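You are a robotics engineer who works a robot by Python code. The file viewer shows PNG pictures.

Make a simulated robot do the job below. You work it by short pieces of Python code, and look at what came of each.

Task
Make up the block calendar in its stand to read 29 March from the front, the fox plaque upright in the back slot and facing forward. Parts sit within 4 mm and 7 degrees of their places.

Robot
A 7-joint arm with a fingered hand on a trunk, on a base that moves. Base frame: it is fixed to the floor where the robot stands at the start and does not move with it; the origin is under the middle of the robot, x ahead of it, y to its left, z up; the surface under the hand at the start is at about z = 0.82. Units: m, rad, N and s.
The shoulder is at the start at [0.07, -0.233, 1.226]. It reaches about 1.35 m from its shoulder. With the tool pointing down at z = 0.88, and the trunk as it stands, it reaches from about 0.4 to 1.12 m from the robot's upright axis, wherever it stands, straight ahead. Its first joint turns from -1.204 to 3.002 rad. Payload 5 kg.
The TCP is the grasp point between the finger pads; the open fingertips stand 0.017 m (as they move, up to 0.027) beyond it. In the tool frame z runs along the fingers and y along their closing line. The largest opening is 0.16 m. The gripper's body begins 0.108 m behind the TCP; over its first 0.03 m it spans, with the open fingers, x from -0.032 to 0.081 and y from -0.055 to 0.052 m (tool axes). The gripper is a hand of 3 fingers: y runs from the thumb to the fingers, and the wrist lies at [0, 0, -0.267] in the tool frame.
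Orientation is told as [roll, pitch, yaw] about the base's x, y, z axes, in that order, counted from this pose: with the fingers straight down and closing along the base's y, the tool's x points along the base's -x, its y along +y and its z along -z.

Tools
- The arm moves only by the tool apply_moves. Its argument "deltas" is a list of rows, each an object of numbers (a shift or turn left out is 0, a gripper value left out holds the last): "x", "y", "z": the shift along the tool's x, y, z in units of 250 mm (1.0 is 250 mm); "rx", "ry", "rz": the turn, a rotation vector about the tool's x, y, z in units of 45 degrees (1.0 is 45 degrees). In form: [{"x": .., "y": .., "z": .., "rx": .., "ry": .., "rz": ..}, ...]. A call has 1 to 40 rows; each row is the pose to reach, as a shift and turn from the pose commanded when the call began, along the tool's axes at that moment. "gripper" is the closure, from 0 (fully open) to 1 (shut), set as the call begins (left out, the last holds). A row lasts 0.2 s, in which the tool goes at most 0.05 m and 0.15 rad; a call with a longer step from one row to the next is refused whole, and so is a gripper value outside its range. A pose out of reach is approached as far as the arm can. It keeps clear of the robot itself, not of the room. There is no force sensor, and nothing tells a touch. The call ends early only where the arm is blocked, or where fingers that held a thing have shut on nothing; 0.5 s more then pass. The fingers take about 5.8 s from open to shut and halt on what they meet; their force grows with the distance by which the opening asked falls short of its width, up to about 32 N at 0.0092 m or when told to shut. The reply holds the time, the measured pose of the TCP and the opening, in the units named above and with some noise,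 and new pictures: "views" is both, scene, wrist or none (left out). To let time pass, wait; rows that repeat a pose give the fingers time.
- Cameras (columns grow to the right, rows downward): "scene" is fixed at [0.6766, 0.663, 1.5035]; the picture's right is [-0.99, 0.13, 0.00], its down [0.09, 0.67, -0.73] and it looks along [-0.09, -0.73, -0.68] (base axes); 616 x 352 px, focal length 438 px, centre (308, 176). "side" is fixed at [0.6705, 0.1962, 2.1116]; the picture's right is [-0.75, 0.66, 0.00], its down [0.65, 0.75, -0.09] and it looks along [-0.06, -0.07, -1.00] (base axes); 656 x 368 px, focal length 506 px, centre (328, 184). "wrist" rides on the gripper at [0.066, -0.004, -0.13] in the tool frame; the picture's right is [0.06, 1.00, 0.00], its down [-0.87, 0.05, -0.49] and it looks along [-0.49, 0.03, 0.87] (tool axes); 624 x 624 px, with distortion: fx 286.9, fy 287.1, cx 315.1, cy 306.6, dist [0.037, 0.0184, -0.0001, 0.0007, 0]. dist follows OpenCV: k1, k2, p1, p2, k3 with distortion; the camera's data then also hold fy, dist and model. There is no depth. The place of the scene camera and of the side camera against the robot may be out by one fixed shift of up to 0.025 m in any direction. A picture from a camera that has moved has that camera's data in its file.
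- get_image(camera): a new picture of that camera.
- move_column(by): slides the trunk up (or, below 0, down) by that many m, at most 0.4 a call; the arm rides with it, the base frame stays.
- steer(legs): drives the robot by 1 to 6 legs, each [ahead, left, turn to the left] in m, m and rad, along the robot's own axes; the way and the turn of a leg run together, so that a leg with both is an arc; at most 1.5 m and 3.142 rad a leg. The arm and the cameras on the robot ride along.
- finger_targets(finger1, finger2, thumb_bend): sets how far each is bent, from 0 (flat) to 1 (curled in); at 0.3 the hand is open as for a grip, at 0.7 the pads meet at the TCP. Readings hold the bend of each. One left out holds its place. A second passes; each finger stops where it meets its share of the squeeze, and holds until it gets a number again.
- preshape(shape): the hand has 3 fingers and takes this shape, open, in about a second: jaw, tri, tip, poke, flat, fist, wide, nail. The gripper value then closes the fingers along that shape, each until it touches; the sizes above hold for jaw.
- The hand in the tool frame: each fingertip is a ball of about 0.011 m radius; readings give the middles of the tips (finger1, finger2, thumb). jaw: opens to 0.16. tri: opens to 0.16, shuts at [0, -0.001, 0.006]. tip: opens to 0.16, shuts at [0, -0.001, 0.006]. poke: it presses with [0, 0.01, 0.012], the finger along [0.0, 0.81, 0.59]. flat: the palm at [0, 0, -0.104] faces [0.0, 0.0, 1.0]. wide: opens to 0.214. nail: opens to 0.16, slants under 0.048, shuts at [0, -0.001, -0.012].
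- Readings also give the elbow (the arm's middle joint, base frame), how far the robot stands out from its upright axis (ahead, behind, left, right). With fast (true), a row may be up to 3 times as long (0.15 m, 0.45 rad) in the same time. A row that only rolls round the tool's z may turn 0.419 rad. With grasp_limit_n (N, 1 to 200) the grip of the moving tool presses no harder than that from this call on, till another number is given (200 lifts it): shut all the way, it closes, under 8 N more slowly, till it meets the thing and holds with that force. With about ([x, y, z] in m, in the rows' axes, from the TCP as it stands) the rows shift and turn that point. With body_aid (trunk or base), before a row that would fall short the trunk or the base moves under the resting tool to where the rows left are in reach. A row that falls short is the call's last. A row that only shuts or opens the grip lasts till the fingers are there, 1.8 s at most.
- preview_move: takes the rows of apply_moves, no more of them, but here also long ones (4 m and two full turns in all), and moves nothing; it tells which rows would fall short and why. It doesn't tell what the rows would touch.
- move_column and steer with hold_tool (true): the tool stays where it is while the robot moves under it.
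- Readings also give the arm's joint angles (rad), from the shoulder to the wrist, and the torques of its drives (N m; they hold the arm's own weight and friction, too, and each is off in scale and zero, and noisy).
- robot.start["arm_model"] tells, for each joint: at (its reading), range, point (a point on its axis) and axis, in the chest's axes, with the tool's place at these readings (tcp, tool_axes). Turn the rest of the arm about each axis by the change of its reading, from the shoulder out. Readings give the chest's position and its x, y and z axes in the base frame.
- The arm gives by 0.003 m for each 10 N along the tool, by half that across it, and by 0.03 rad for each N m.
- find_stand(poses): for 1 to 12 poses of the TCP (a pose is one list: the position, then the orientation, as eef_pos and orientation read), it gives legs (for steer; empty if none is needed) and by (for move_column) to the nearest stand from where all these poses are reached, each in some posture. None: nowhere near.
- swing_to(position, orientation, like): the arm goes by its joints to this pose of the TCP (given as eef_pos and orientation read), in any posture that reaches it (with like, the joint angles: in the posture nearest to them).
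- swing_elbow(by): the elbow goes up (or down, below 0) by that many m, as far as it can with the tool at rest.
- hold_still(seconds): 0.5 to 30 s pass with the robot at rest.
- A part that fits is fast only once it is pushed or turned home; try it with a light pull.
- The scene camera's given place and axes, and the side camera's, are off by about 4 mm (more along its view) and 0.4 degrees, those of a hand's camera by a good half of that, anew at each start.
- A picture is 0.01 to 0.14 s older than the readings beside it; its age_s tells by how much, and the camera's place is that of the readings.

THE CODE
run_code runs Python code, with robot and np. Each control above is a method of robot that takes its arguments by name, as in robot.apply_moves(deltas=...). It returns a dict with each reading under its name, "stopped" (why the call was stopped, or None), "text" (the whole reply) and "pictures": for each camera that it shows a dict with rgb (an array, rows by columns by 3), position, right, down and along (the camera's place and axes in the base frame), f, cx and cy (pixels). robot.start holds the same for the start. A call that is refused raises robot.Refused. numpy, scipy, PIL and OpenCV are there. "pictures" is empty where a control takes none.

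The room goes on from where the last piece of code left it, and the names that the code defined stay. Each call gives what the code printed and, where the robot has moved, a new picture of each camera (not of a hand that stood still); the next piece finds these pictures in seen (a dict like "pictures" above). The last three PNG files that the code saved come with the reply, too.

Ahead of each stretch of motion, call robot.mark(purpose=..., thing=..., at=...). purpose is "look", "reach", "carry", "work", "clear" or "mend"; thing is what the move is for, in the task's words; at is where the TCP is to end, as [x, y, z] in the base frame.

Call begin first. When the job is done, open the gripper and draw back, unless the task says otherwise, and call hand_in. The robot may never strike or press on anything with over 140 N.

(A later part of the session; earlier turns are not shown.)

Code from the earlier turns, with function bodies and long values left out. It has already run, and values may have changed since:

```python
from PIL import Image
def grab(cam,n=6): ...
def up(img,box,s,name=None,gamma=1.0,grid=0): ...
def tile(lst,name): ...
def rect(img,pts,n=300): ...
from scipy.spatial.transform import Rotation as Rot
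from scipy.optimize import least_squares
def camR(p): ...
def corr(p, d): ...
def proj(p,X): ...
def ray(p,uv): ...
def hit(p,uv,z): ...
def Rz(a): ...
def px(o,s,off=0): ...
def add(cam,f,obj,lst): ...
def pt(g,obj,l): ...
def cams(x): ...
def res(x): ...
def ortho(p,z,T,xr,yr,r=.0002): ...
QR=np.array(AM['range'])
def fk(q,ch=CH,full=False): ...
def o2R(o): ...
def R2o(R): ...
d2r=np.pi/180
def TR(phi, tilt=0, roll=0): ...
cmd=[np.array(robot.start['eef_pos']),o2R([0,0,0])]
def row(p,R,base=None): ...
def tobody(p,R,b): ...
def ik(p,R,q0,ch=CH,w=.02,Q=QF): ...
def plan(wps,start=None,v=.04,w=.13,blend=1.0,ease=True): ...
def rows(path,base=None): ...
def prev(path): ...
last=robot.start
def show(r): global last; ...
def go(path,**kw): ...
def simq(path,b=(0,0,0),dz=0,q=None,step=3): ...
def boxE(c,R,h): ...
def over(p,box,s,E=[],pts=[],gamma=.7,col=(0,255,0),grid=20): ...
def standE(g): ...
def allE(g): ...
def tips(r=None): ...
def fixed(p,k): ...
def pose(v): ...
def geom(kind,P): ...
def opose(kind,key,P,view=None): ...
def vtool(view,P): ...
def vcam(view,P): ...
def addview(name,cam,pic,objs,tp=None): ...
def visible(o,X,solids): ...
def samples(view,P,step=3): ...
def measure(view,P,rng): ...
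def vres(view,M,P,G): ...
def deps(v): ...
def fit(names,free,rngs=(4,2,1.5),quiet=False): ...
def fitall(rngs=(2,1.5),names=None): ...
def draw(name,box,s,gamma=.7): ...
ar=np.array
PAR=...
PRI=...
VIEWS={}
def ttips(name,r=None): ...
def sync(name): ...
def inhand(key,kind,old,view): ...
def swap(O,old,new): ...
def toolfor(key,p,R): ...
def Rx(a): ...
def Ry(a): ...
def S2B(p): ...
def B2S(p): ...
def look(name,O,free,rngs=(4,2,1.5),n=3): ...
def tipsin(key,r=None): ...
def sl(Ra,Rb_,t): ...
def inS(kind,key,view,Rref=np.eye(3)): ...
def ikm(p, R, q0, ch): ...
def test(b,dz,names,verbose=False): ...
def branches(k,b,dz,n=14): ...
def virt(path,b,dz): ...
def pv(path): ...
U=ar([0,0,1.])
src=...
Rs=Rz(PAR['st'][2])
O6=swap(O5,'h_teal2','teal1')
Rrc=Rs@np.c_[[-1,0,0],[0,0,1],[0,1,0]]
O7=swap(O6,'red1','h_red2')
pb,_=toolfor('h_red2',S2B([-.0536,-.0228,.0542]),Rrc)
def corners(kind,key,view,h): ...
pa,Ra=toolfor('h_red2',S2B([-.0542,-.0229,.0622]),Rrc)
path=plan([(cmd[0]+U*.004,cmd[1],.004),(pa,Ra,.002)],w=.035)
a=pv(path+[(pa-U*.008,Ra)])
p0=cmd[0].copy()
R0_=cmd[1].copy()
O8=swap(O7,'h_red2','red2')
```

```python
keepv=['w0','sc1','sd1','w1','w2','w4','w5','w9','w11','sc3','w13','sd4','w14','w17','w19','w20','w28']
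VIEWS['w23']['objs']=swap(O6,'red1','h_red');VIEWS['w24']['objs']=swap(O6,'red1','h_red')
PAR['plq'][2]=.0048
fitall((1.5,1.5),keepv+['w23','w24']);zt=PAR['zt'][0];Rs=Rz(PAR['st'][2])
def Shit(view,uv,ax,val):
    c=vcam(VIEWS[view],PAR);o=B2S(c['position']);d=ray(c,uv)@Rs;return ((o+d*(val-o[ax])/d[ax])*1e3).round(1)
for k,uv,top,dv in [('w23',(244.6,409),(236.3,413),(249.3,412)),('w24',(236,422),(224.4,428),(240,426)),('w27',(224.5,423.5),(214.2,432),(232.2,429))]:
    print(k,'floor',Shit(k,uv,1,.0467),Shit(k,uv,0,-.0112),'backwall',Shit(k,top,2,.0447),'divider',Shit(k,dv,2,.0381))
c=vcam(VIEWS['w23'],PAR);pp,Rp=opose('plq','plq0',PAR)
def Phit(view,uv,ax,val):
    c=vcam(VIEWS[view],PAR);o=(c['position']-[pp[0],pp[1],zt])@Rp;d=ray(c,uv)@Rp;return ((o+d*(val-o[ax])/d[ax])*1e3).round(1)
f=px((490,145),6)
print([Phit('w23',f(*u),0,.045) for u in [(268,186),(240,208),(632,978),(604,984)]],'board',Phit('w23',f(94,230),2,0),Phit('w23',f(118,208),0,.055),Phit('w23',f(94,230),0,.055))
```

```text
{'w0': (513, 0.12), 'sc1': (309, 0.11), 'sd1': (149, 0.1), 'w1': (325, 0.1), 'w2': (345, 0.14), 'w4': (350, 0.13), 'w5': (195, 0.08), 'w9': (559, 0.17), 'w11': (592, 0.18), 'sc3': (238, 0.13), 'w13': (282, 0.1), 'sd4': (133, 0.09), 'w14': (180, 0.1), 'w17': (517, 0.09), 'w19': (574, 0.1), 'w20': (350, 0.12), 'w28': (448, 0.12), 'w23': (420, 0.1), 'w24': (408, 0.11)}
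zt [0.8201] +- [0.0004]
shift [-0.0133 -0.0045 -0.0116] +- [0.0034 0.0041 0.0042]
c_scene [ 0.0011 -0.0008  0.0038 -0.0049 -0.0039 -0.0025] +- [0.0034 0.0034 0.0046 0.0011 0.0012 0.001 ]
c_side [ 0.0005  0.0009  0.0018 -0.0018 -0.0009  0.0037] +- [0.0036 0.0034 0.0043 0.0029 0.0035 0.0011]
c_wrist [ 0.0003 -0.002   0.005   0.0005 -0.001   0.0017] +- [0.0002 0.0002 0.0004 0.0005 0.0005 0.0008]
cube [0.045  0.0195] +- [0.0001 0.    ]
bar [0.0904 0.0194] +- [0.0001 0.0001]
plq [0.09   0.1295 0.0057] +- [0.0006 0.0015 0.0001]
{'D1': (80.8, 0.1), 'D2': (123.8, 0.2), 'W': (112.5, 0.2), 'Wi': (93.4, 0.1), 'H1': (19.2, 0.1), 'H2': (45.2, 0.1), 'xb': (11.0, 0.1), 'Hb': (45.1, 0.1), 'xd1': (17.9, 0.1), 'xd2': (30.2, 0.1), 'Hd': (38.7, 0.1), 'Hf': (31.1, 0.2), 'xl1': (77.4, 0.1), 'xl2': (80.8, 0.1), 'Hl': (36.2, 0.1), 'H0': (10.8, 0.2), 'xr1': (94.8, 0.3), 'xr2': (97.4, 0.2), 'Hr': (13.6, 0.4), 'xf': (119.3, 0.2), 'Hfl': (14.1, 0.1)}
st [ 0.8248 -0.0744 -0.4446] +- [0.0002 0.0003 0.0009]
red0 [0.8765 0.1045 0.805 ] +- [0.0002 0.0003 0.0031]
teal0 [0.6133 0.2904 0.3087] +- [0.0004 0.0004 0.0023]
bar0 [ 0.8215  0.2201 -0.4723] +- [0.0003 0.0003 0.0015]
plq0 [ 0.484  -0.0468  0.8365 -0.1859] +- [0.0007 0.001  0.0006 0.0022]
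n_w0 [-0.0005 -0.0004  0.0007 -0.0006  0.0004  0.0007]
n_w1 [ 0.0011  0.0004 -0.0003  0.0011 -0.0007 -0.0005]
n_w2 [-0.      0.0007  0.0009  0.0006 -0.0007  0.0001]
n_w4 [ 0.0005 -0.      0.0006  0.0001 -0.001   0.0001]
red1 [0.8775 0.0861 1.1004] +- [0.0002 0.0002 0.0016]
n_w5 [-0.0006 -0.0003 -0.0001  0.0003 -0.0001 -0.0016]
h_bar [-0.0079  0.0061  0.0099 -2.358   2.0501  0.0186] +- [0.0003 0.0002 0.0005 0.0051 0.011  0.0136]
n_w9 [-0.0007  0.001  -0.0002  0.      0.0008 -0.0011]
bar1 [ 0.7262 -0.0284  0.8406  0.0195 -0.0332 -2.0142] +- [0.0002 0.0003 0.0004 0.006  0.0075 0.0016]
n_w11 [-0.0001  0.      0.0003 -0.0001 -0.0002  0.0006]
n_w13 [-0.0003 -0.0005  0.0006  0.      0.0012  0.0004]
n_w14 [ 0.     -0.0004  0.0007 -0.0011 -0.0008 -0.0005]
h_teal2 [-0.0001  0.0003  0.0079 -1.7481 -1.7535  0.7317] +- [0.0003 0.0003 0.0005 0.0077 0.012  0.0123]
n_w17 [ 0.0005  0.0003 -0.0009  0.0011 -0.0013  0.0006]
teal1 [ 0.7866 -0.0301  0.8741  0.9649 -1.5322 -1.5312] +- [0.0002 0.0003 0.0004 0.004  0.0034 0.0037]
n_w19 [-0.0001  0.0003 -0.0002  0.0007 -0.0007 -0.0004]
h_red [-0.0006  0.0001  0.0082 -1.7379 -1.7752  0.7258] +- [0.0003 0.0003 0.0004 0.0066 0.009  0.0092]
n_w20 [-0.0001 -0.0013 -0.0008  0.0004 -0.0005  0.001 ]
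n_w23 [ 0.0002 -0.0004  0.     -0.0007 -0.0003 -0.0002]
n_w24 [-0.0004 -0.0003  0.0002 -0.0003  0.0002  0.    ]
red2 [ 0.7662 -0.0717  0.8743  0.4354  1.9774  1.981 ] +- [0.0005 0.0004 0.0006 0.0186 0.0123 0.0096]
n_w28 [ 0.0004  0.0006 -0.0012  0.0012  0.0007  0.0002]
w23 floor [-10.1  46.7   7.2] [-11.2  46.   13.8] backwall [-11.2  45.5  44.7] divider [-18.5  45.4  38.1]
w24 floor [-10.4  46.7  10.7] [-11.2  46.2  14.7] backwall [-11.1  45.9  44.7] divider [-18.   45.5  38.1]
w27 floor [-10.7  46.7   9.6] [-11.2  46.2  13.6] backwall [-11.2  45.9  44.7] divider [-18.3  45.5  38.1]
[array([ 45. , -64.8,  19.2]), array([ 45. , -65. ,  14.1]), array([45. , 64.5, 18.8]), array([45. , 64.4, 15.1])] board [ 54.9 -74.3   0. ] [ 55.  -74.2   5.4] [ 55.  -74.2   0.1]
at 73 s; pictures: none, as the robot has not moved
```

```python
PAR['plq']=ar([.090,.1295,.0048]);PAR['plq0'][2]=zt+.0168
pp,Rp=opose('plq','plq0',PAR);php=PAR['plq0'][3]/d2r
Rpp=TR(php);ppk=pp+Rp@[0,.03,.0004]-Rpp@[0,0,.0058]
Rplq=np.c_[[0,0,1],Rs@[0,-1,0],Rs@[1,0,0]];pput=S2B([-.0145-.0058,0,.0107+.0648+.03])
def ikswivel(p,R,ch,ez,q0):
    def f(q):
        pp_,RR,pts,_=fk(q,ch,True)
        return np.r_[(pp_-p)*10,Rot.from_matrix(RR@R.T).as_rotvec()*3,(pts[3,2]-ez)*2]
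    s=least_squares(f,q0,max_nfev=60);return s.x
for dz in [0,.13]:
    ch=ar(last['chest position'])+U*dz
    for nm,p,R,q in [('pick',ppk,Rpp,ar([1.4,.9,-2.1,2.1,-1,-.5,2.8])),('mid',(ppk+pput)/2+U*.11,sl(Rpp,Rplq,.5),ar([1.4,.9,-2.1,2.1,-1,-1.2,3.3])),('hover',pput+U*.07,Rplq,ar([1.28,.66,-2.45,1.75,-.92,-1.99,5.06])),('put',pput,Rplq,ar([1.28,.66,-2.45,1.75,-.92,-1.99,5.06]))]:
        for ez in ch[2]-ar([.1,.2,.3,.36,.42,.46,.5]):
            q=ikswivel(p,R,ch,ez,q);pts=fk(q,ch,True)[2]
            print(dz,nm,q.round(2),'m',np.minimum(q-QR[:,0],QR[:,1]-q).min().round(2),'elbow',pts[3].round(2),'j5',pts[4].round(2))
```

```text
0 pick [ 0.85  1.34 -1.34  2.34 -1.33 -0.43  2.68] m 0.14 elbow [ 0.28 -0.38  1.3 ] j5 [ 0.52 -0.04  1.2 ]
0 pick [ 0.24  1.22 -0.58  2.33 -1.59 -0.47  2.67] m -0.12 elbow [ 0.23 -0.36  1.2 ] j5 [ 0.52 -0.04  1.19]
0 pick [ 0.05  1.02 -0.23  2.32 -1.86 -0.51  2.67] m -0.39 elbow [ 0.2  -0.31  1.1 ] j5 [ 0.53 -0.05  1.19]
0 pick [ 0.01  0.88 -0.09  2.32 -2.04 -0.53  2.67] m -0.57 elbow [ 0.19 -0.27  1.04] j5 [ 0.53 -0.05  1.19]
0 pick [ 0.01  0.72  0.04  2.31 -2.25 -0.56  2.69] m -0.78 elbow [ 0.19 -0.21  0.98] j5 [ 0.53 -0.05  1.19]
0 pick [ 0.02  0.6   0.13  2.31 -2.41 -0.58  2.7 ] m -0.95 elbow [ 0.2  -0.16  0.94] j5 [ 0.53 -0.05  1.19]
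0 pick [ 0.06  0.44  0.23  2.3  -2.63 -0.6   2.74] m -1.16 elbow [ 0.22 -0.09  0.9 ] j5 [ 0.53 -0.05  1.19]
0 mid [ 2.19  1.83 -2.65  2.45 -0.36 -0.71  2.56] m -0.09 elbow [ 0.07 -0.38  1.3 ] j5 [ 0.4  -0.13  1.21]
0 mid [ 2.45  2.02 -2.74  2.45 -0.62 -0.71  2.55] m -0.17 elbow [ 0.03 -0.35  1.2 ] j5 [ 0.4  -0.13  1.21]
0 mid [ 2.62  2.22 -2.71  2.45 -0.88 -0.72  2.53] m -0.15 elbow [ 0.02 -0.29  1.1 ] j5 [ 0.4  -0.13  1.21]
0 mid [ 2.71  2.35 -2.68  2.45 -1.05 -0.72  2.52] m -0.11 elbow [ 0.02 -0.25  1.04] j5 [ 0.4  -0.13  1.21]
0 mid [ 2.8   2.49 -2.62  2.44 -1.24 -0.73  2.52] m -0.06 elbow [ 0.04 -0.19  0.98] j5 [ 0.4  -0.13  1.21]
0 mid [ 2.88  2.59 -2.57  2.44 -1.39 -0.74  2.51] m -0.03 elbow [ 0.06 -0.15  0.94] j5 [ 0.4  -0.13  1.21]
0 mid [ 2.98  2.72 -2.5   2.44 -1.58 -0.74  2.51] m -0.15 elbow [ 0.1  -0.09  0.9 ] j5 [ 0.4  -0.13  1.21]
0 hover [ 1.33  0.98 -2.08  2.08 -1.27 -2.03  4.97] m -1.97 elbow [ 0.48 -0.28  1.3 ] j5 [0.61 0.05 1.08]
0 hover [ 0.9   1.02 -1.5   2.05 -1.62 -2.13  5.03] m -2.02 elbow [ 0.41 -0.3   1.2 ] j5 [0.62 0.05 1.07]
0 hover [ 0.51  0.94 -0.96  2.03 -1.92 -2.25  5.03] m -2.03 elbow [ 0.35 -0.27  1.1 ] j5 [0.63 0.04 1.07]
0 hover [ 0.34  0.84 -0.69  2.01 -2.09 -2.32  5.01] m -2.0 elbow [ 0.31 -0.24  1.04] j5 [0.63 0.04 1.06]
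0 hover [ 0.21  0.71 -0.44  2.   -2.27 -2.39  4.96] m -1.96 elbow [ 0.28 -0.19  0.98] j5 [0.63 0.03 1.06]
0 hover [ 0.16  0.59 -0.28  1.99 -2.4  -2.45  4.92] m -1.92 elbow [ 0.26 -0.14  0.94] j5 [0.64 0.03 1.05]
0 hover [ 0.12  0.45 -0.11  1.98 -2.56 -2.51  4.85] m -1.85 elbow [ 0.25 -0.07  0.9 ] j5 [0.64 0.02 1.05]
0 put [ 1.38  0.85 -2.32  1.97 -1.08 -2.02  5.01] m -2.01 elbow [ 0.53 -0.24  1.3 ] j5 [0.61 0.05 1.01]
0 put [ 0.99  0.95 -1.76  1.93 -1.52 -2.16  5.13] m -2.13 elbow [ 0.45 -0.27  1.2 ] j5 [0.63 0.06 1.  ]
0 put [ 0.58  0.92 -1.17  1.89 -1.86 -2.31  5.15] m -2.15 elbow [ 0.37 -0.26  1.1 ] j5 [0.64 0.05 0.99]
0 put [ 0.38  0.84 -0.86  1.87 -2.04 -2.41  5.13] m -2.13 elbow [ 0.32 -0.23  1.04] j5 [0.64 0.04 0.98]
0 put [ 0.22  0.71 -0.57  1.85 -2.23 -2.51  5.08] m -2.08 elbow [ 0.28 -0.19  0.98] j5 [0.64 0.03 0.98]
0 put [ 0.15  0.6  -0.39  1.83 -2.37 -2.59  5.03] m -2.03 elbow [ 0.26 -0.14  0.94] j5 [0.64 0.03 0.97]
0 put [ 0.09  0.46 -0.19  1.82 -2.53 -2.67  4.95] m -1.95 elbow [ 0.24 -0.08  0.9 ] j5 [0.65 0.02 0.97]
0.13 pick [ 1.17  1.23 -2.    2.15 -0.91 -0.53  2.52] m 0.36 elbow [ 0.35 -0.35  1.43] j5 [ 0.52 -0.05  1.19]
0.13 pick [ 0.38  1.22 -1.02  2.14 -1.2  -0.6   2.44] m 0.26 elbow [ 0.25 -0.35  1.33] j5 [ 0.52 -0.06  1.19]
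0.13 pick [-0.02  1.04 -0.45  2.12 -1.48 -0.69  2.39] m -0.02 elbow [ 0.18 -0.31  1.23] j5 [ 0.53 -0.07  1.18]
0.13 pick [-0.11  0.89 -0.23  2.1  -1.67 -0.75  2.37] m -0.2 elbow [ 0.15 -0.27  1.17] j5 [ 0.53 -0.07  1.18]
0.13 pick [-0.14  0.73 -0.06  2.09 -1.88 -0.82  2.37] m -0.41 elbow [ 0.13 -0.21  1.11] j5 [ 0.53 -0.07  1.17]
0.13 pick [-0.14  0.61  0.05  2.08 -2.05 -0.87  2.39] m -0.58 elbow [ 0.13 -0.16  1.07] j5 [ 0.53 -0.08  1.17]
0.13 pick [-0.12  0.46  0.16  2.06 -2.27 -0.93  2.43] m -0.8 elbow [ 0.13 -0.09  1.03] j5 [ 0.54 -0.08  1.17]
0.13 mid [-0.39  1.43 -0.49  2.28  0.2  -0.67  2.28] m 0.23 elbow [ 0.15 -0.39  1.43] j5 [ 0.38 -0.12  1.2 ]
0.13 mid [-0.64  1.17 -0.03  2.28 -0.08 -0.67  2.19] m 0.23 elbow [ 0.05 -0.35  1.33] j5 [ 0.38 -0.12  1.2 ]
0.13 mid [-0.62  0.91  0.15  2.28 -0.35 -0.68  2.1 ] m 0.24 elbow [-0.01 -0.28  1.23] j5 [ 0.38 -0.12  1.19]
0.13 mid [-0.57  0.75  0.24  2.28 -0.52 -0.69  2.05] m 0.24 elbow [-0.04 -0.23  1.17] j5 [ 0.38 -0.12  1.19]
0.13 mid [-0.51  0.58  0.34  2.27 -0.7  -0.71  2.  ] m 0.24 elbow [-0.04 -0.16  1.11] j5 [ 0.37 -0.12  1.19]
0.13 mid [-0.46  0.46  0.42  2.27 -0.84 -0.73  1.96] m 0.25 elbow [-0.04 -0.1   1.07] j5 [ 0.37 -0.12  1.19]
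0.13 mid [-0.39  0.32  0.52  2.26 -1.   -0.75  1.92] m 0.25 elbow [-0.02 -0.03  1.03] j5 [ 0.37 -0.12  1.18]
0.13 hover [ 1.41  0.7  -2.56  1.87 -0.8  -1.97  4.97] m -1.97 elbow [ 0.59 -0.18  1.43] j5 [0.61 0.05 1.08]
0.13 hover [ 1.07  0.86 -1.99  1.82 -1.4  -2.13  5.2 ] m -2.2 elbow [ 0.49 -0.24  1.33] j5 [0.63 0.06 1.07]
0.13 hover [ 0.66  0.88 -1.38  1.76 -1.79 -2.33  5.26] m -2.26 elbow [ 0.4  -0.25  1.23] j5 [0.64 0.05 1.05]
0.13 hover [ 0.43  0.82 -1.02  1.73 -1.99 -2.46  5.24] m -2.24 elbow [ 0.34 -0.23  1.17] j5 [0.64 0.04 1.05]
0.13 hover [ 0.25  0.71 -0.69  1.71 -2.19 -2.59  5.19] m -2.19 elbow [ 0.29 -0.18  1.11] j5 [0.65 0.03 1.04]
0.13 hover [ 0.16  0.61 -0.48  1.69 -2.33 -2.69  5.13] m -2.13 elbow [ 0.26 -0.14  1.07] j5 [0.65 0.03 1.03]
0.13 hover [ 0.09  0.47 -0.26  1.67 -2.49 -2.79  5.05] m -2.04 elbow [ 0.24 -0.08  1.03] j5 [0.65 0.02 1.03]
0.13 put [ 1.43  0.38 -3.03  1.76  0.16 -1.9   4.5 ] m -1.5 elbow [ 0.67 -0.04  1.43] j5 [0.58 0.02 1.01]
0.13 put [ 1.26 -0.07 -3.66  1.64  1.48 -2.17  3.84] m -1.1 elbow [0.68 0.18 1.33] j5 [ 0.59 -0.03  0.98]
0.13 put [ 1.03 -0.3  -4.13  1.56  1.94 -2.49  3.8 ] m -1.57 elbow [0.61 0.3  1.23] j5 [ 0.61 -0.02  0.96]
0.13 put [ 0.85 -0.38 -4.44  1.52  2.15 -2.68  3.86] m -1.87 elbow [0.55 0.34 1.17] j5 [ 0.63 -0.02  0.95]
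0.13 put [ 0.65 -0.4  -4.77  1.48  2.36 -2.86  3.96] m -2.21 elbow [0.48 0.35 1.11] j5 [ 0.64 -0.01  0.94]
0.13 put [ 0.51 -0.38 -5.02  1.46  2.51 -2.98  4.06] m -2.45 elbow [0.43 0.34 1.07] j5 [0.65 0.   0.94]
0.13 put [ 0.37 -0.31 -5.29  1.43  2.7  -3.09  4.21] m -2.73 elbow [0.37 0.31 1.03] j5 [0.65 0.01 0.93]
at 73 s; pictures: none, as the robot has not moved
```

```python
robot.mark(purpose='clear',thing='red number cube (9)',at=(cmd[0]+U*.144).tolist())
r=go([(cmd[0]+U*.007,cmd[1]),(cmd[0]+U*.014,cmd[1]@Ry(-.02))],gripper=.31)
r=robot.move_column(by=.13);cmd[0]=cmd[0]+U*.13;show(r)
cmd[0],cmd[1]=np.array(last['eef_pos']),o2R(last['orientation'])
look('w29',O8,[],(4,2,1.5))
Image.fromarray(draw('w29',(200,150,624,450),3.5,.6)).save('a.png')
p1,R1=cmd[0].copy(),cmd[1].copy()
ph1=np.arctan2(R1[1,1],R1[0,1])/d2r
pathA=plan([(p1+(ppk+U*.16-p1)*.5,TR((ph1+php)/2,-15)),(ppk+U*.08,TR(php+12)),(ppk+U*.035,Rpp,.02)],w=.14)
print(len(pathA),pv(pathA))
```

```text
t 73.9 stopped None pos [ 0.7706 -0.0687  0.8975] err mm [ 0.8 -0.5  2.3] deg [ 0.29  0.6  -0.05] w 0.1071
 q [1.763, 0.398, -2.55, 1.527, -1.47, 0.237, -0.218] tau [55.33, -0.27, 9.92, -7.06, -2.36, 0.04, 0.01] 
 tips [[0.0147, 0.0655, 0.0077], [-0.014, 0.065, 0.0062], [0.0006, -0.0715, 0.004]] [0.43, 0.43, 0.43] chest [0.0887, 0.3936, 1.4045]
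t 76.0 stopped None pos [ 0.7702 -0.0669  1.027 ] err mm [0.4 1.3 1.8] deg [ 0.29  0.6  -0.05] w 0.1111
 q [1.765, 0.394, -2.555, 1.531, -1.464, 0.239, -0.215] tau [54.91, 0.19, 9.09, -7.52, -2.32, 0.14, 0.01] 
 tips [[0.0147, 0.0655, 0.0077], [-0.0152, 0.0658, 0.0053], [0.0002, -0.0669, 0.0045]] [0.43, 0.42, 0.42] chest [0.0899, 0.3927, 1.5338]
{'w29': (330, 0.5)}
n_w29 [-0.0022  0.0015 -0.0012  0.0014 -0.0009 -0.0042]
24 every row is in reach
at 76 s; pictures: scene, wrist, side, a.png
```

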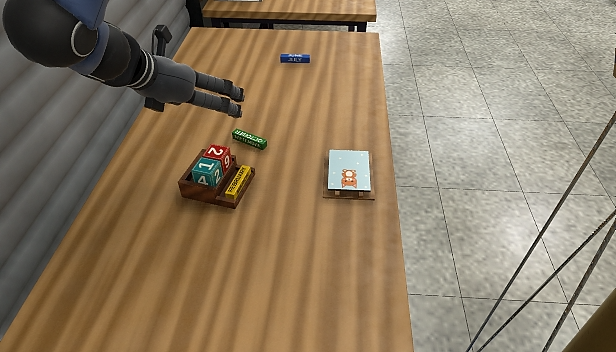

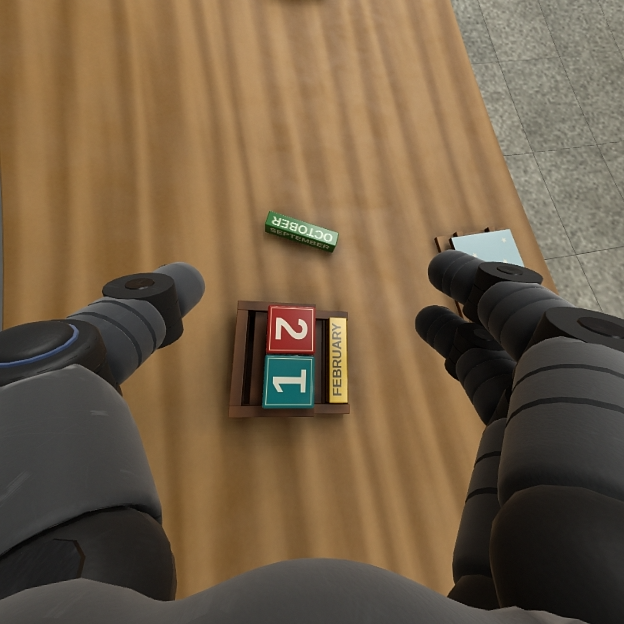

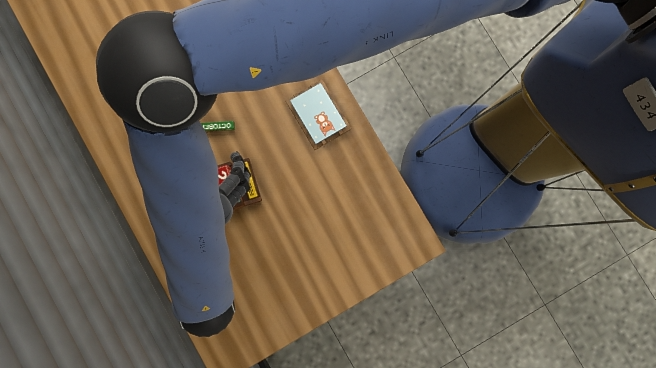

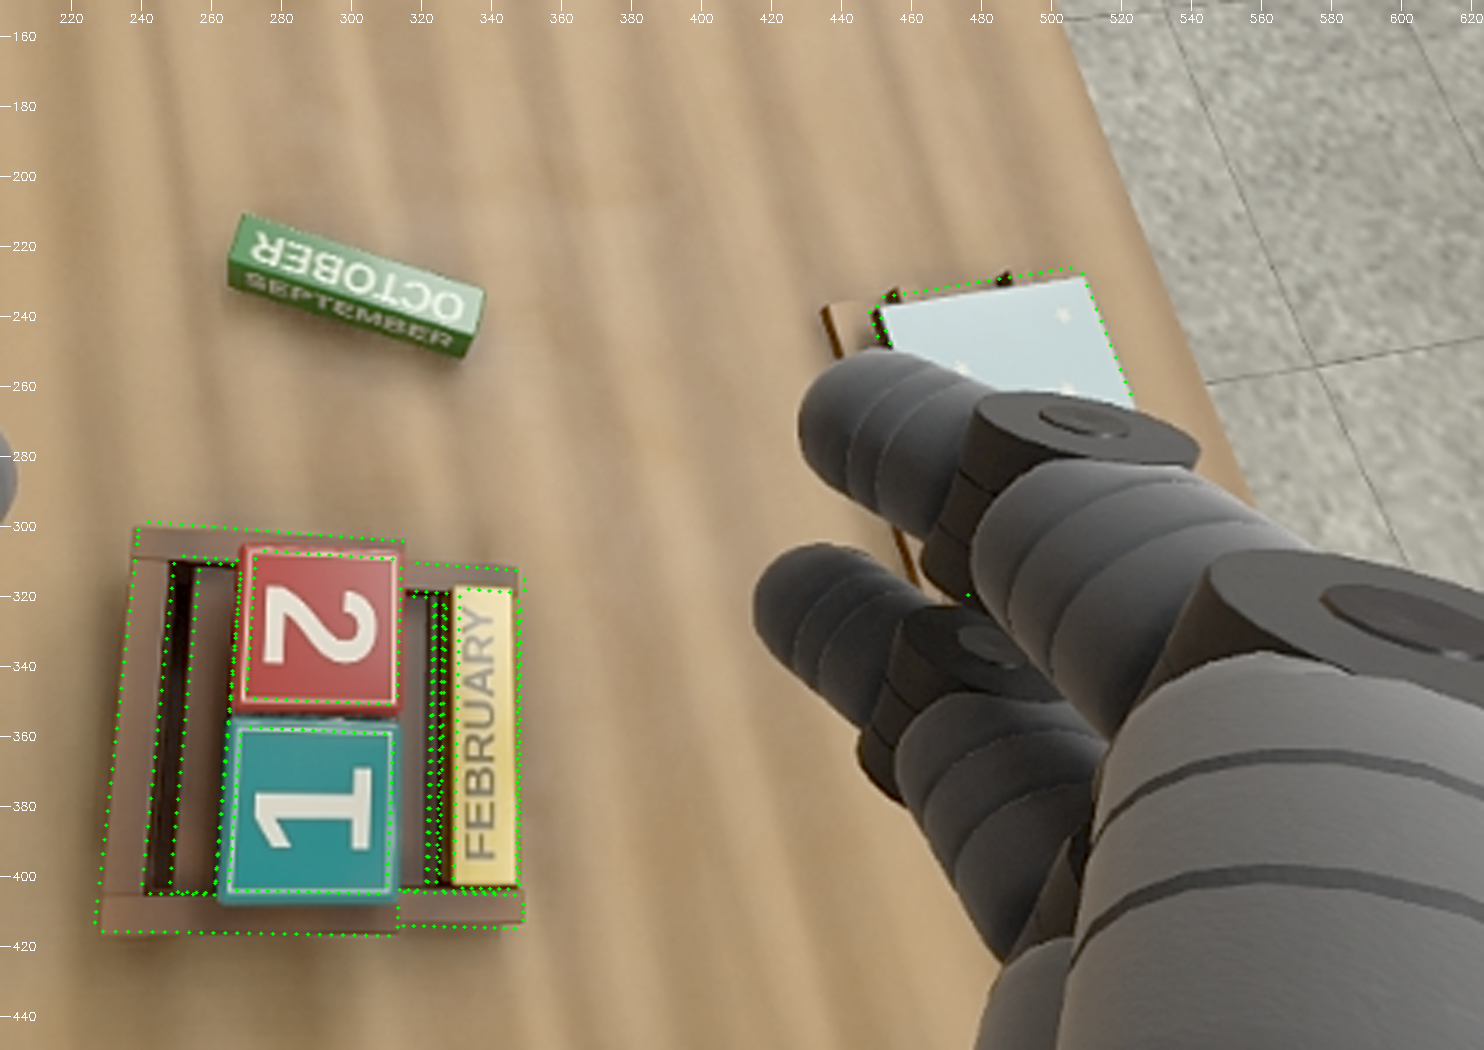

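```python
src=src.replace("    p,R=pose(v)\n    if key.startswith('h_')","    p,R=pose(v)\n    if key.startswith('s_'):\n        o,Rq=opose('stand',[b for a,b in view['objs'] if a=='stand'][0] if view else STK,P);return o+Rq@p,Rq@R\n    if key.startswith('h_')");exec(src)
for kind,old,new in [('cube','red2','s_red'),('cube','teal1','s_teal'),('bar','bar1','s_bar')]:
    p,R=opose(kind,old,PAR);PAR[new]=np.r_[B2S(p),Rot.from_matrix(Rs.T@R).as_rotvec()];print(new,PAR[new])
PAR['st2']=PAR['st']+[.001,0,.03]
O9=[('stand','st2'),('cube','s_red'),('cube','s_teal'),('bar','s_bar'),('plq','plq0')]
addview('w29','wrist',VIEWS['w29']['pic'],O9);addview('sc5','scene',grab('scene',6),O9)
fit(['sc5'],['st2'],(2,2,2,1.5))
fit(['sc5','w29'],['st2','n_w29'],(3,2,1.5))
fit(['sc5','w29'],['st2','n_w29','s_red','s_teal','s_bar'],(1.5,))
print(PAR['st2']-PAR['st'])
Image.fromarray(draw('w29',(200,200,560,440),4.5,.6)).save('a.png')
tile([draw('sc5',(170,135,265,215),9,.6),up(VIEWS['sc5']['pic']['rgb'],(170,135,265,215),9,None,.7)],'b.png')
```

```text
s_red [-0.054  -0.0228  0.0542  0.0124 -2.2156 -2.2208]
s_teal [-0.0536  0.0236  0.054   1.2096 -1.2123 -1.2121]
s_bar [-0.1088 -0.0009  0.0205  0.0246 -0.0262 -1.5696]
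{'sc5': (176, 0.13)}
st2 [ 0.8269 -0.0756 -0.4178] +- [0.0002 0.0003 0.0034]
{'sc5': (176, 0.14), 'w29': (333, 0.14)}
st2 [ 0.8271 -0.0754 -0.4145] +- [0.0001 0.0002 0.0016]
n_w29 [-0.0008 -0.0006  0.0004 -0.0003 -0.0005  0.0007]
{'sc5': (176, 0.14), 'w29': (333, 0.12)}
st2 [ 0.8271 -0.0753 -0.4128] +- [0.0002 0.0002 0.0018]
n_w29 [-0.0006 -0.0005  0.0004 -0.0001 -0.0001  0.0008]
s_red [-0.0537 -0.0241  0.0544  0.0147 -2.2842 -2.158 ] +- [0.0004 0.0006 0.0006 0.0266 0.0304 0.0249]
s_teal [-0.0534  0.0237  0.0542  1.2027 -1.2079 -1.2153] +- [0.0005 0.0006 0.0007 0.0238 0.0282 0.0298]
s_bar [-0.1087 -0.0007  0.02    0.0325 -0.03   -1.5736] +- [0.0003 0.0003 0.0006 0.0243 0.0242 0.0058]
[ 0.0023 -0.0009  0.0318]
at 76 s; pictures: a.png, b.png
```

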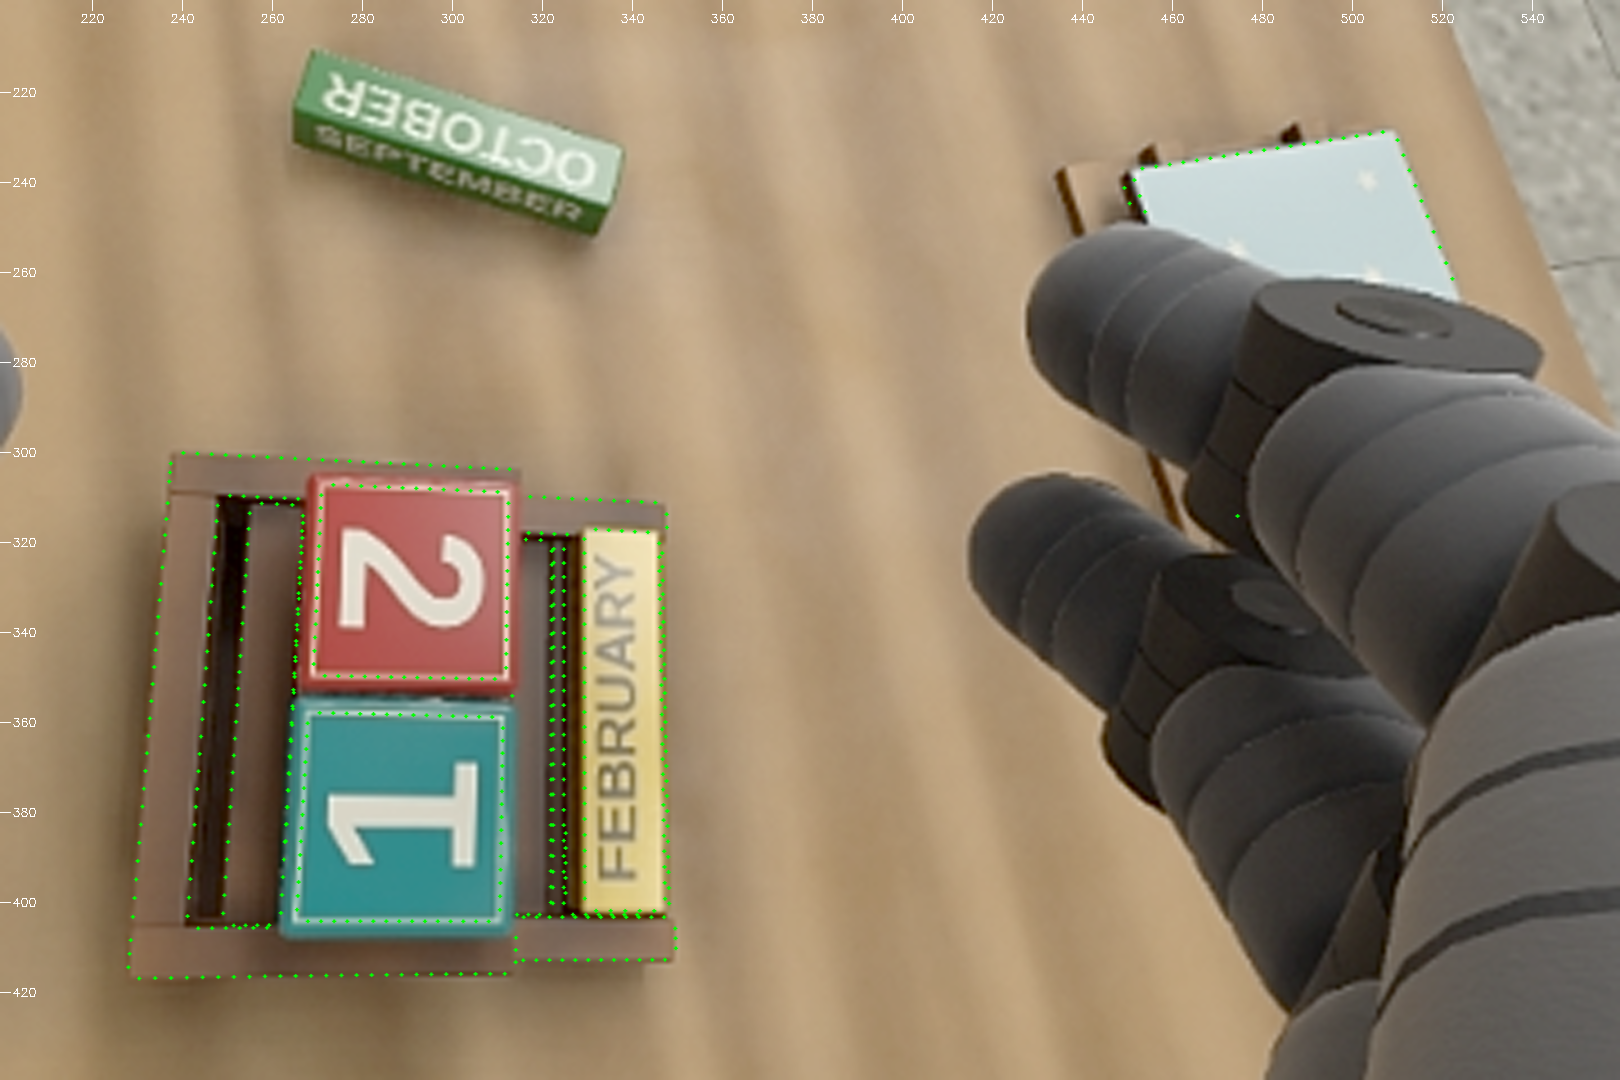

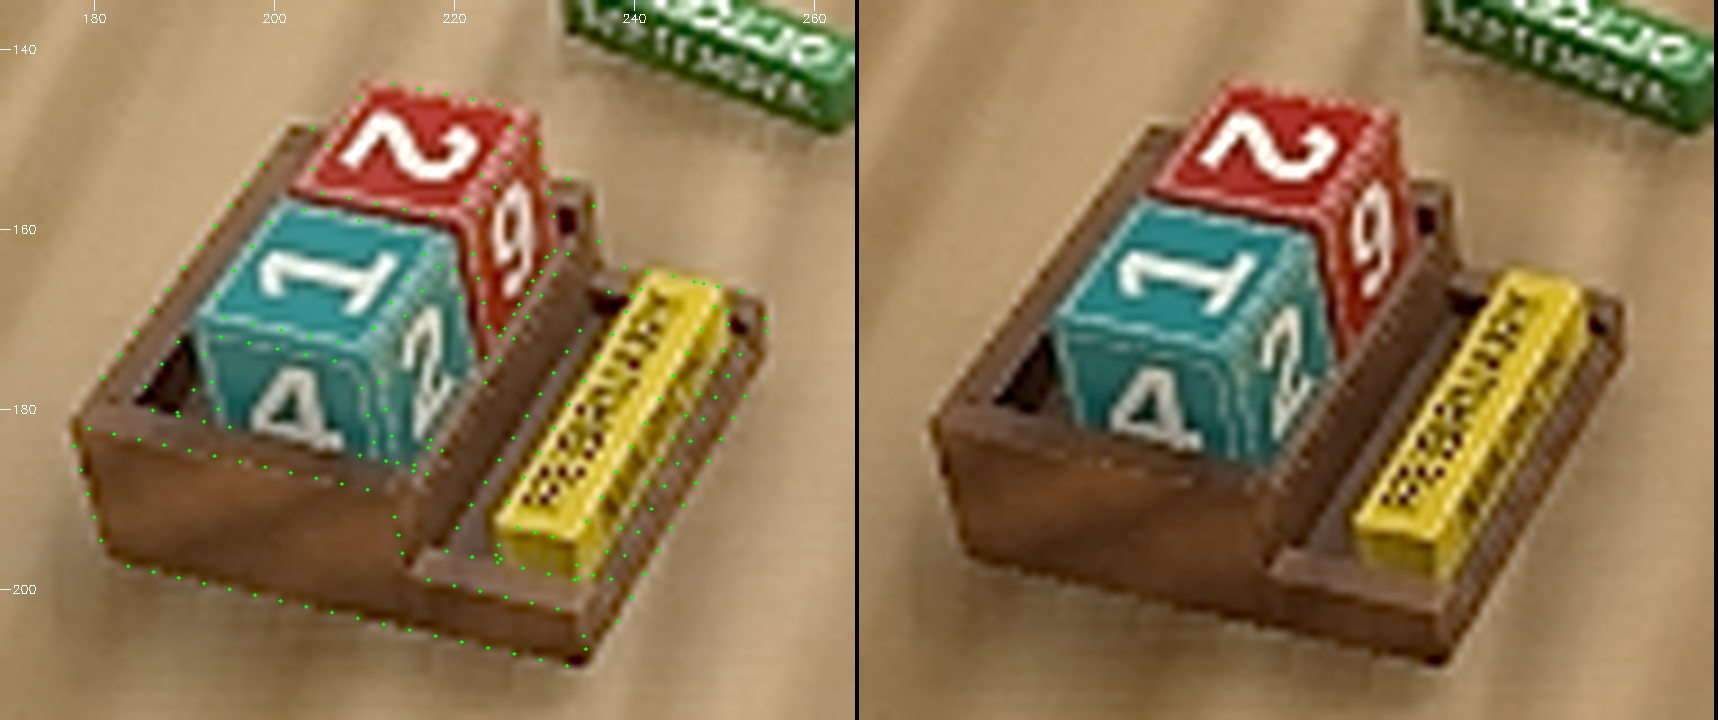

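```python
STK='st2';Rs=Rz(PAR['st2'][2]);PAR['s_red']=ar([-0.054,-0.0228,0.0542,0.0124,-2.2156,-2.2208])
Rplq=np.c_[[0,0,1],Rs@[0,-1,0],Rs@[1,0,0]];pput=S2B([-.0145-.0058,0,.0107+.0648+.03])
def carry(p0,R0_,p2,R2):
    return [(p0+U*.02,R0_,.008),(p0+U*.07+(p2-p0)*[.15,.15,0],sl(R0_,R2,.05),.02),(p0+(p2-p0)*[.72,.72,0]+U*.185,sl(R0_,R2,.5),.025),(p2+U*.09,sl(R0_,R2,.97),.02),(p2+U*.075,R2,.01)]
pc=plan(carry(ppk,Rpp,pput,Rplq),start=(ppk,Rpp),w=.07)
a=pv(pathA[::3]+[(ppk,Rpp)]+pc[::2]+[(pput,Rplq)]);print(len(pc),a);assert 'every' in a
robot.mark(purpose='reach',thing='fox plaque',at=ppk.tolist())
r=go(pathA)
look('w30',O9,[],(5,3,2))
Image.fromarray(draw('w30',(100,150,624,520),3,.6)).save('a.png')
```

```text
38 every row is in reach
t 81.5 stopped None pos [ 0.4885 -0.02    0.8759] err mm [-1.1 -2.6 -2.2] deg [-0.25 -0.42 -0.19] w 0.1111
 q [1.337, 1.237, -2.128, 2.22, -0.948, -0.518, 2.597] tau [25.9, 11.45, 12.27, 5.61, 0.11, 0.14, -0.02] 
 tips [[0.0147, 0.0655, 0.0077], [-0.0152, 0.0658, 0.0053], [0.0002, -0.0669, 0.0045]] [0.43, 0.42, 0.42] chest [0.0856, 0.3899, 1.5347]
{'w30': (75, 0.11)}
n_w30 [ 0.0003  0.0008 -0.0005  0.0004 -0.      0.0003]
at 81 s; pictures: scene, wrist, side, a.png
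```

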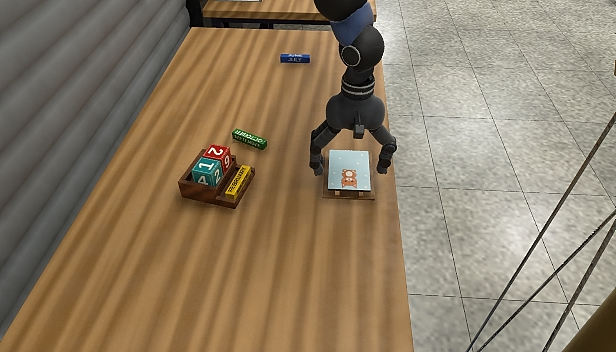

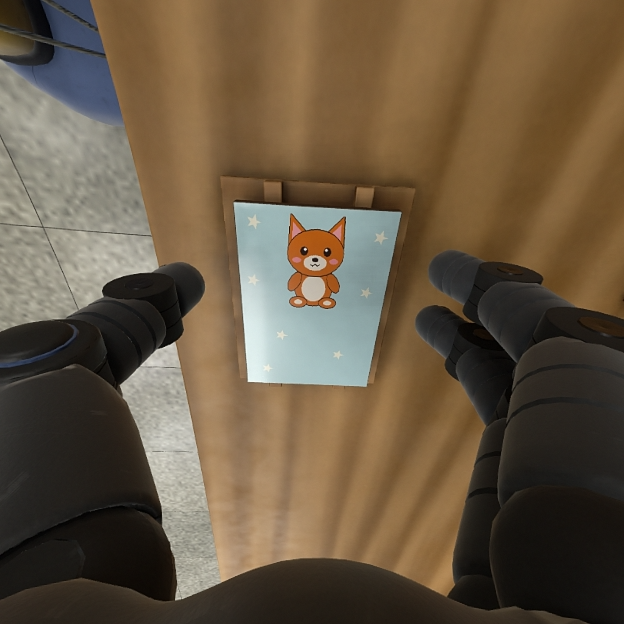

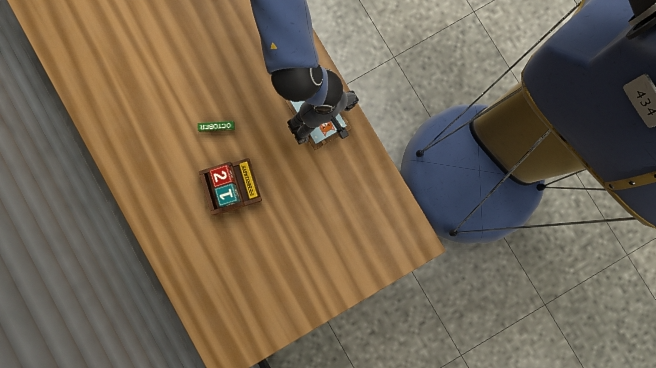

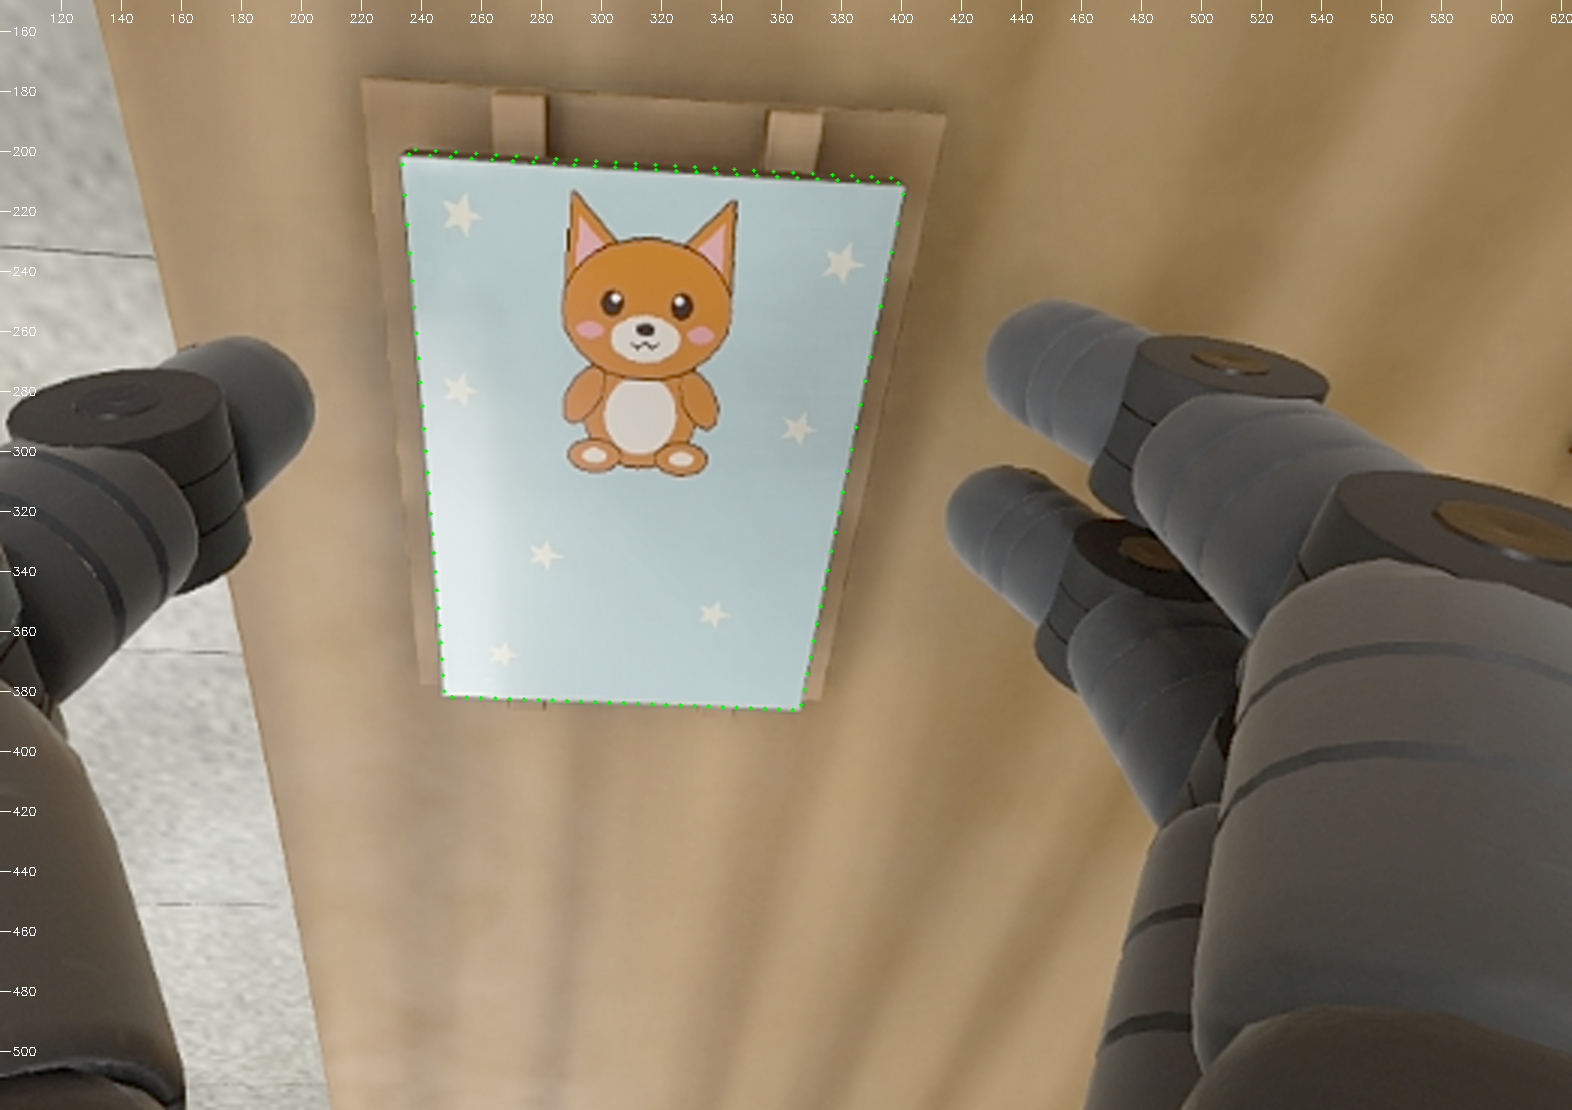

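```python
src=src.replace("for a,b in boxE(np.zeros(3),np.eye(3),h)];B=[(-h,h)]","for a,b in boxE(np.zeros(3),np.eye(3),h) if kind=='bar' or min(a[2],b[2])>0];B=[(-h,h)]");exec(src)
PRI['plq']=(ar([.09,.1295,.0048]),ar([.002,.002,1e-5]))
vs=['w30','w29','w23','w24','w28','w13','sc1','sd1','sc5','w0']
fit(vs,['plq','plq0','n_w30'],(2,1.5))
pp,Rp=opose('plq','plq0',PAR);php=PAR['plq0'][3]/d2r;print('mid-plane',pp[2]-zt)
sync('w30')
Rpp=TR(php,0,-.6);ppk=pp+Rp@[0,.03,.0004]-Rpp@[0,0,.0056]
r=go(plan([(ppk+U*.006,Rpp,.012),(ppk,Rpp,.004)]),gripper=.375)
look('w31',O9,[],(4,2,1.5));print([((t-pp)@Rp*1e3).round(1) for t,_ in ttips('w31')])
tp,tR=vtool(VIEWS['w31'],PAR);print([((tp+tR@t-pp)@Rp*1e3).round(1) for t in ar([[.015,.054,.0063],[-.015,.054,.0063],[0,-.055,.0048]])])
Image.fromarray(draw('w31',(130,170,500,450),4,.6)).save('a.png')
s6=dict(VIEWS['sc5']);s6['pic']=grab('scene',6)
Image.fromarray(over(vcam(s6,PAR),(305,140,395,205),12,[],ttips('w31'),gamma=.6)).save('b.png')
```

```text
{'w30': (100, 0.1), 'w29': (339, 0.12), 'w23': (399, 0.1), 'w24': (387, 0.12), 'w28': (414, 0.12), 'w13': (271, 0.1), 'sc1': (336, 0.1), 'sd1': (175, 0.12), 'sc5': (203, 0.14), 'w0': (533, 0.13)}
plq [0.09   0.1292 0.0048] +- [0.0001 0.0001 0.    ]
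plq0 [ 0.4839 -0.047   0.8369 -0.186 ] +- [0.0001 0.0001 0.0001 0.0013]
n_w30 [ 0.0002  0.001  -0.0005  0.0002  0.      0.0004]
mid-plane 0.01675878624811622
sync mm [-0.4 -1.4 -2.2] deg [-0.18 -0.33 -0.12]
t 82.9 stopped None pos [ 0.4896 -0.0183  0.8446] err mm [ 0.2 -0.8  1.7] deg [-0.14  0.17 -0.12] w 0.0987
 q [1.278, 1.206, -2.129, 2.169, -0.883, -0.538, 2.559] tau [25.23, 12.66, 11.51, 5.72, 0.04, 0.0, -0.04] 
 tips [[0.0154, 0.0596, 0.0065], [-0.0157, 0.0599, 0.0058], [0.0, -0.0626, 0.0049]] [0.45, 0.45, 0.46] chest [0.0859, 0.39, 1.5347]
{'w31': (93, 0.11)}
n_w31 [ 0.0001  0.0005  0.0007 -0.0004  0.      0.0002]
[array([59.9, 45.5,  0.1]), array([60.1, 14.4,  0.9]), array([-62.3,  30.2,   1. ])]
[array([54.3, 45.1,  0.3]), array([54.2, 15.1,  0.4]), array([-54.7,  30.2,   1.2])]
at 83 s; pictures: scene, wrist, side, a.png, b.png
```

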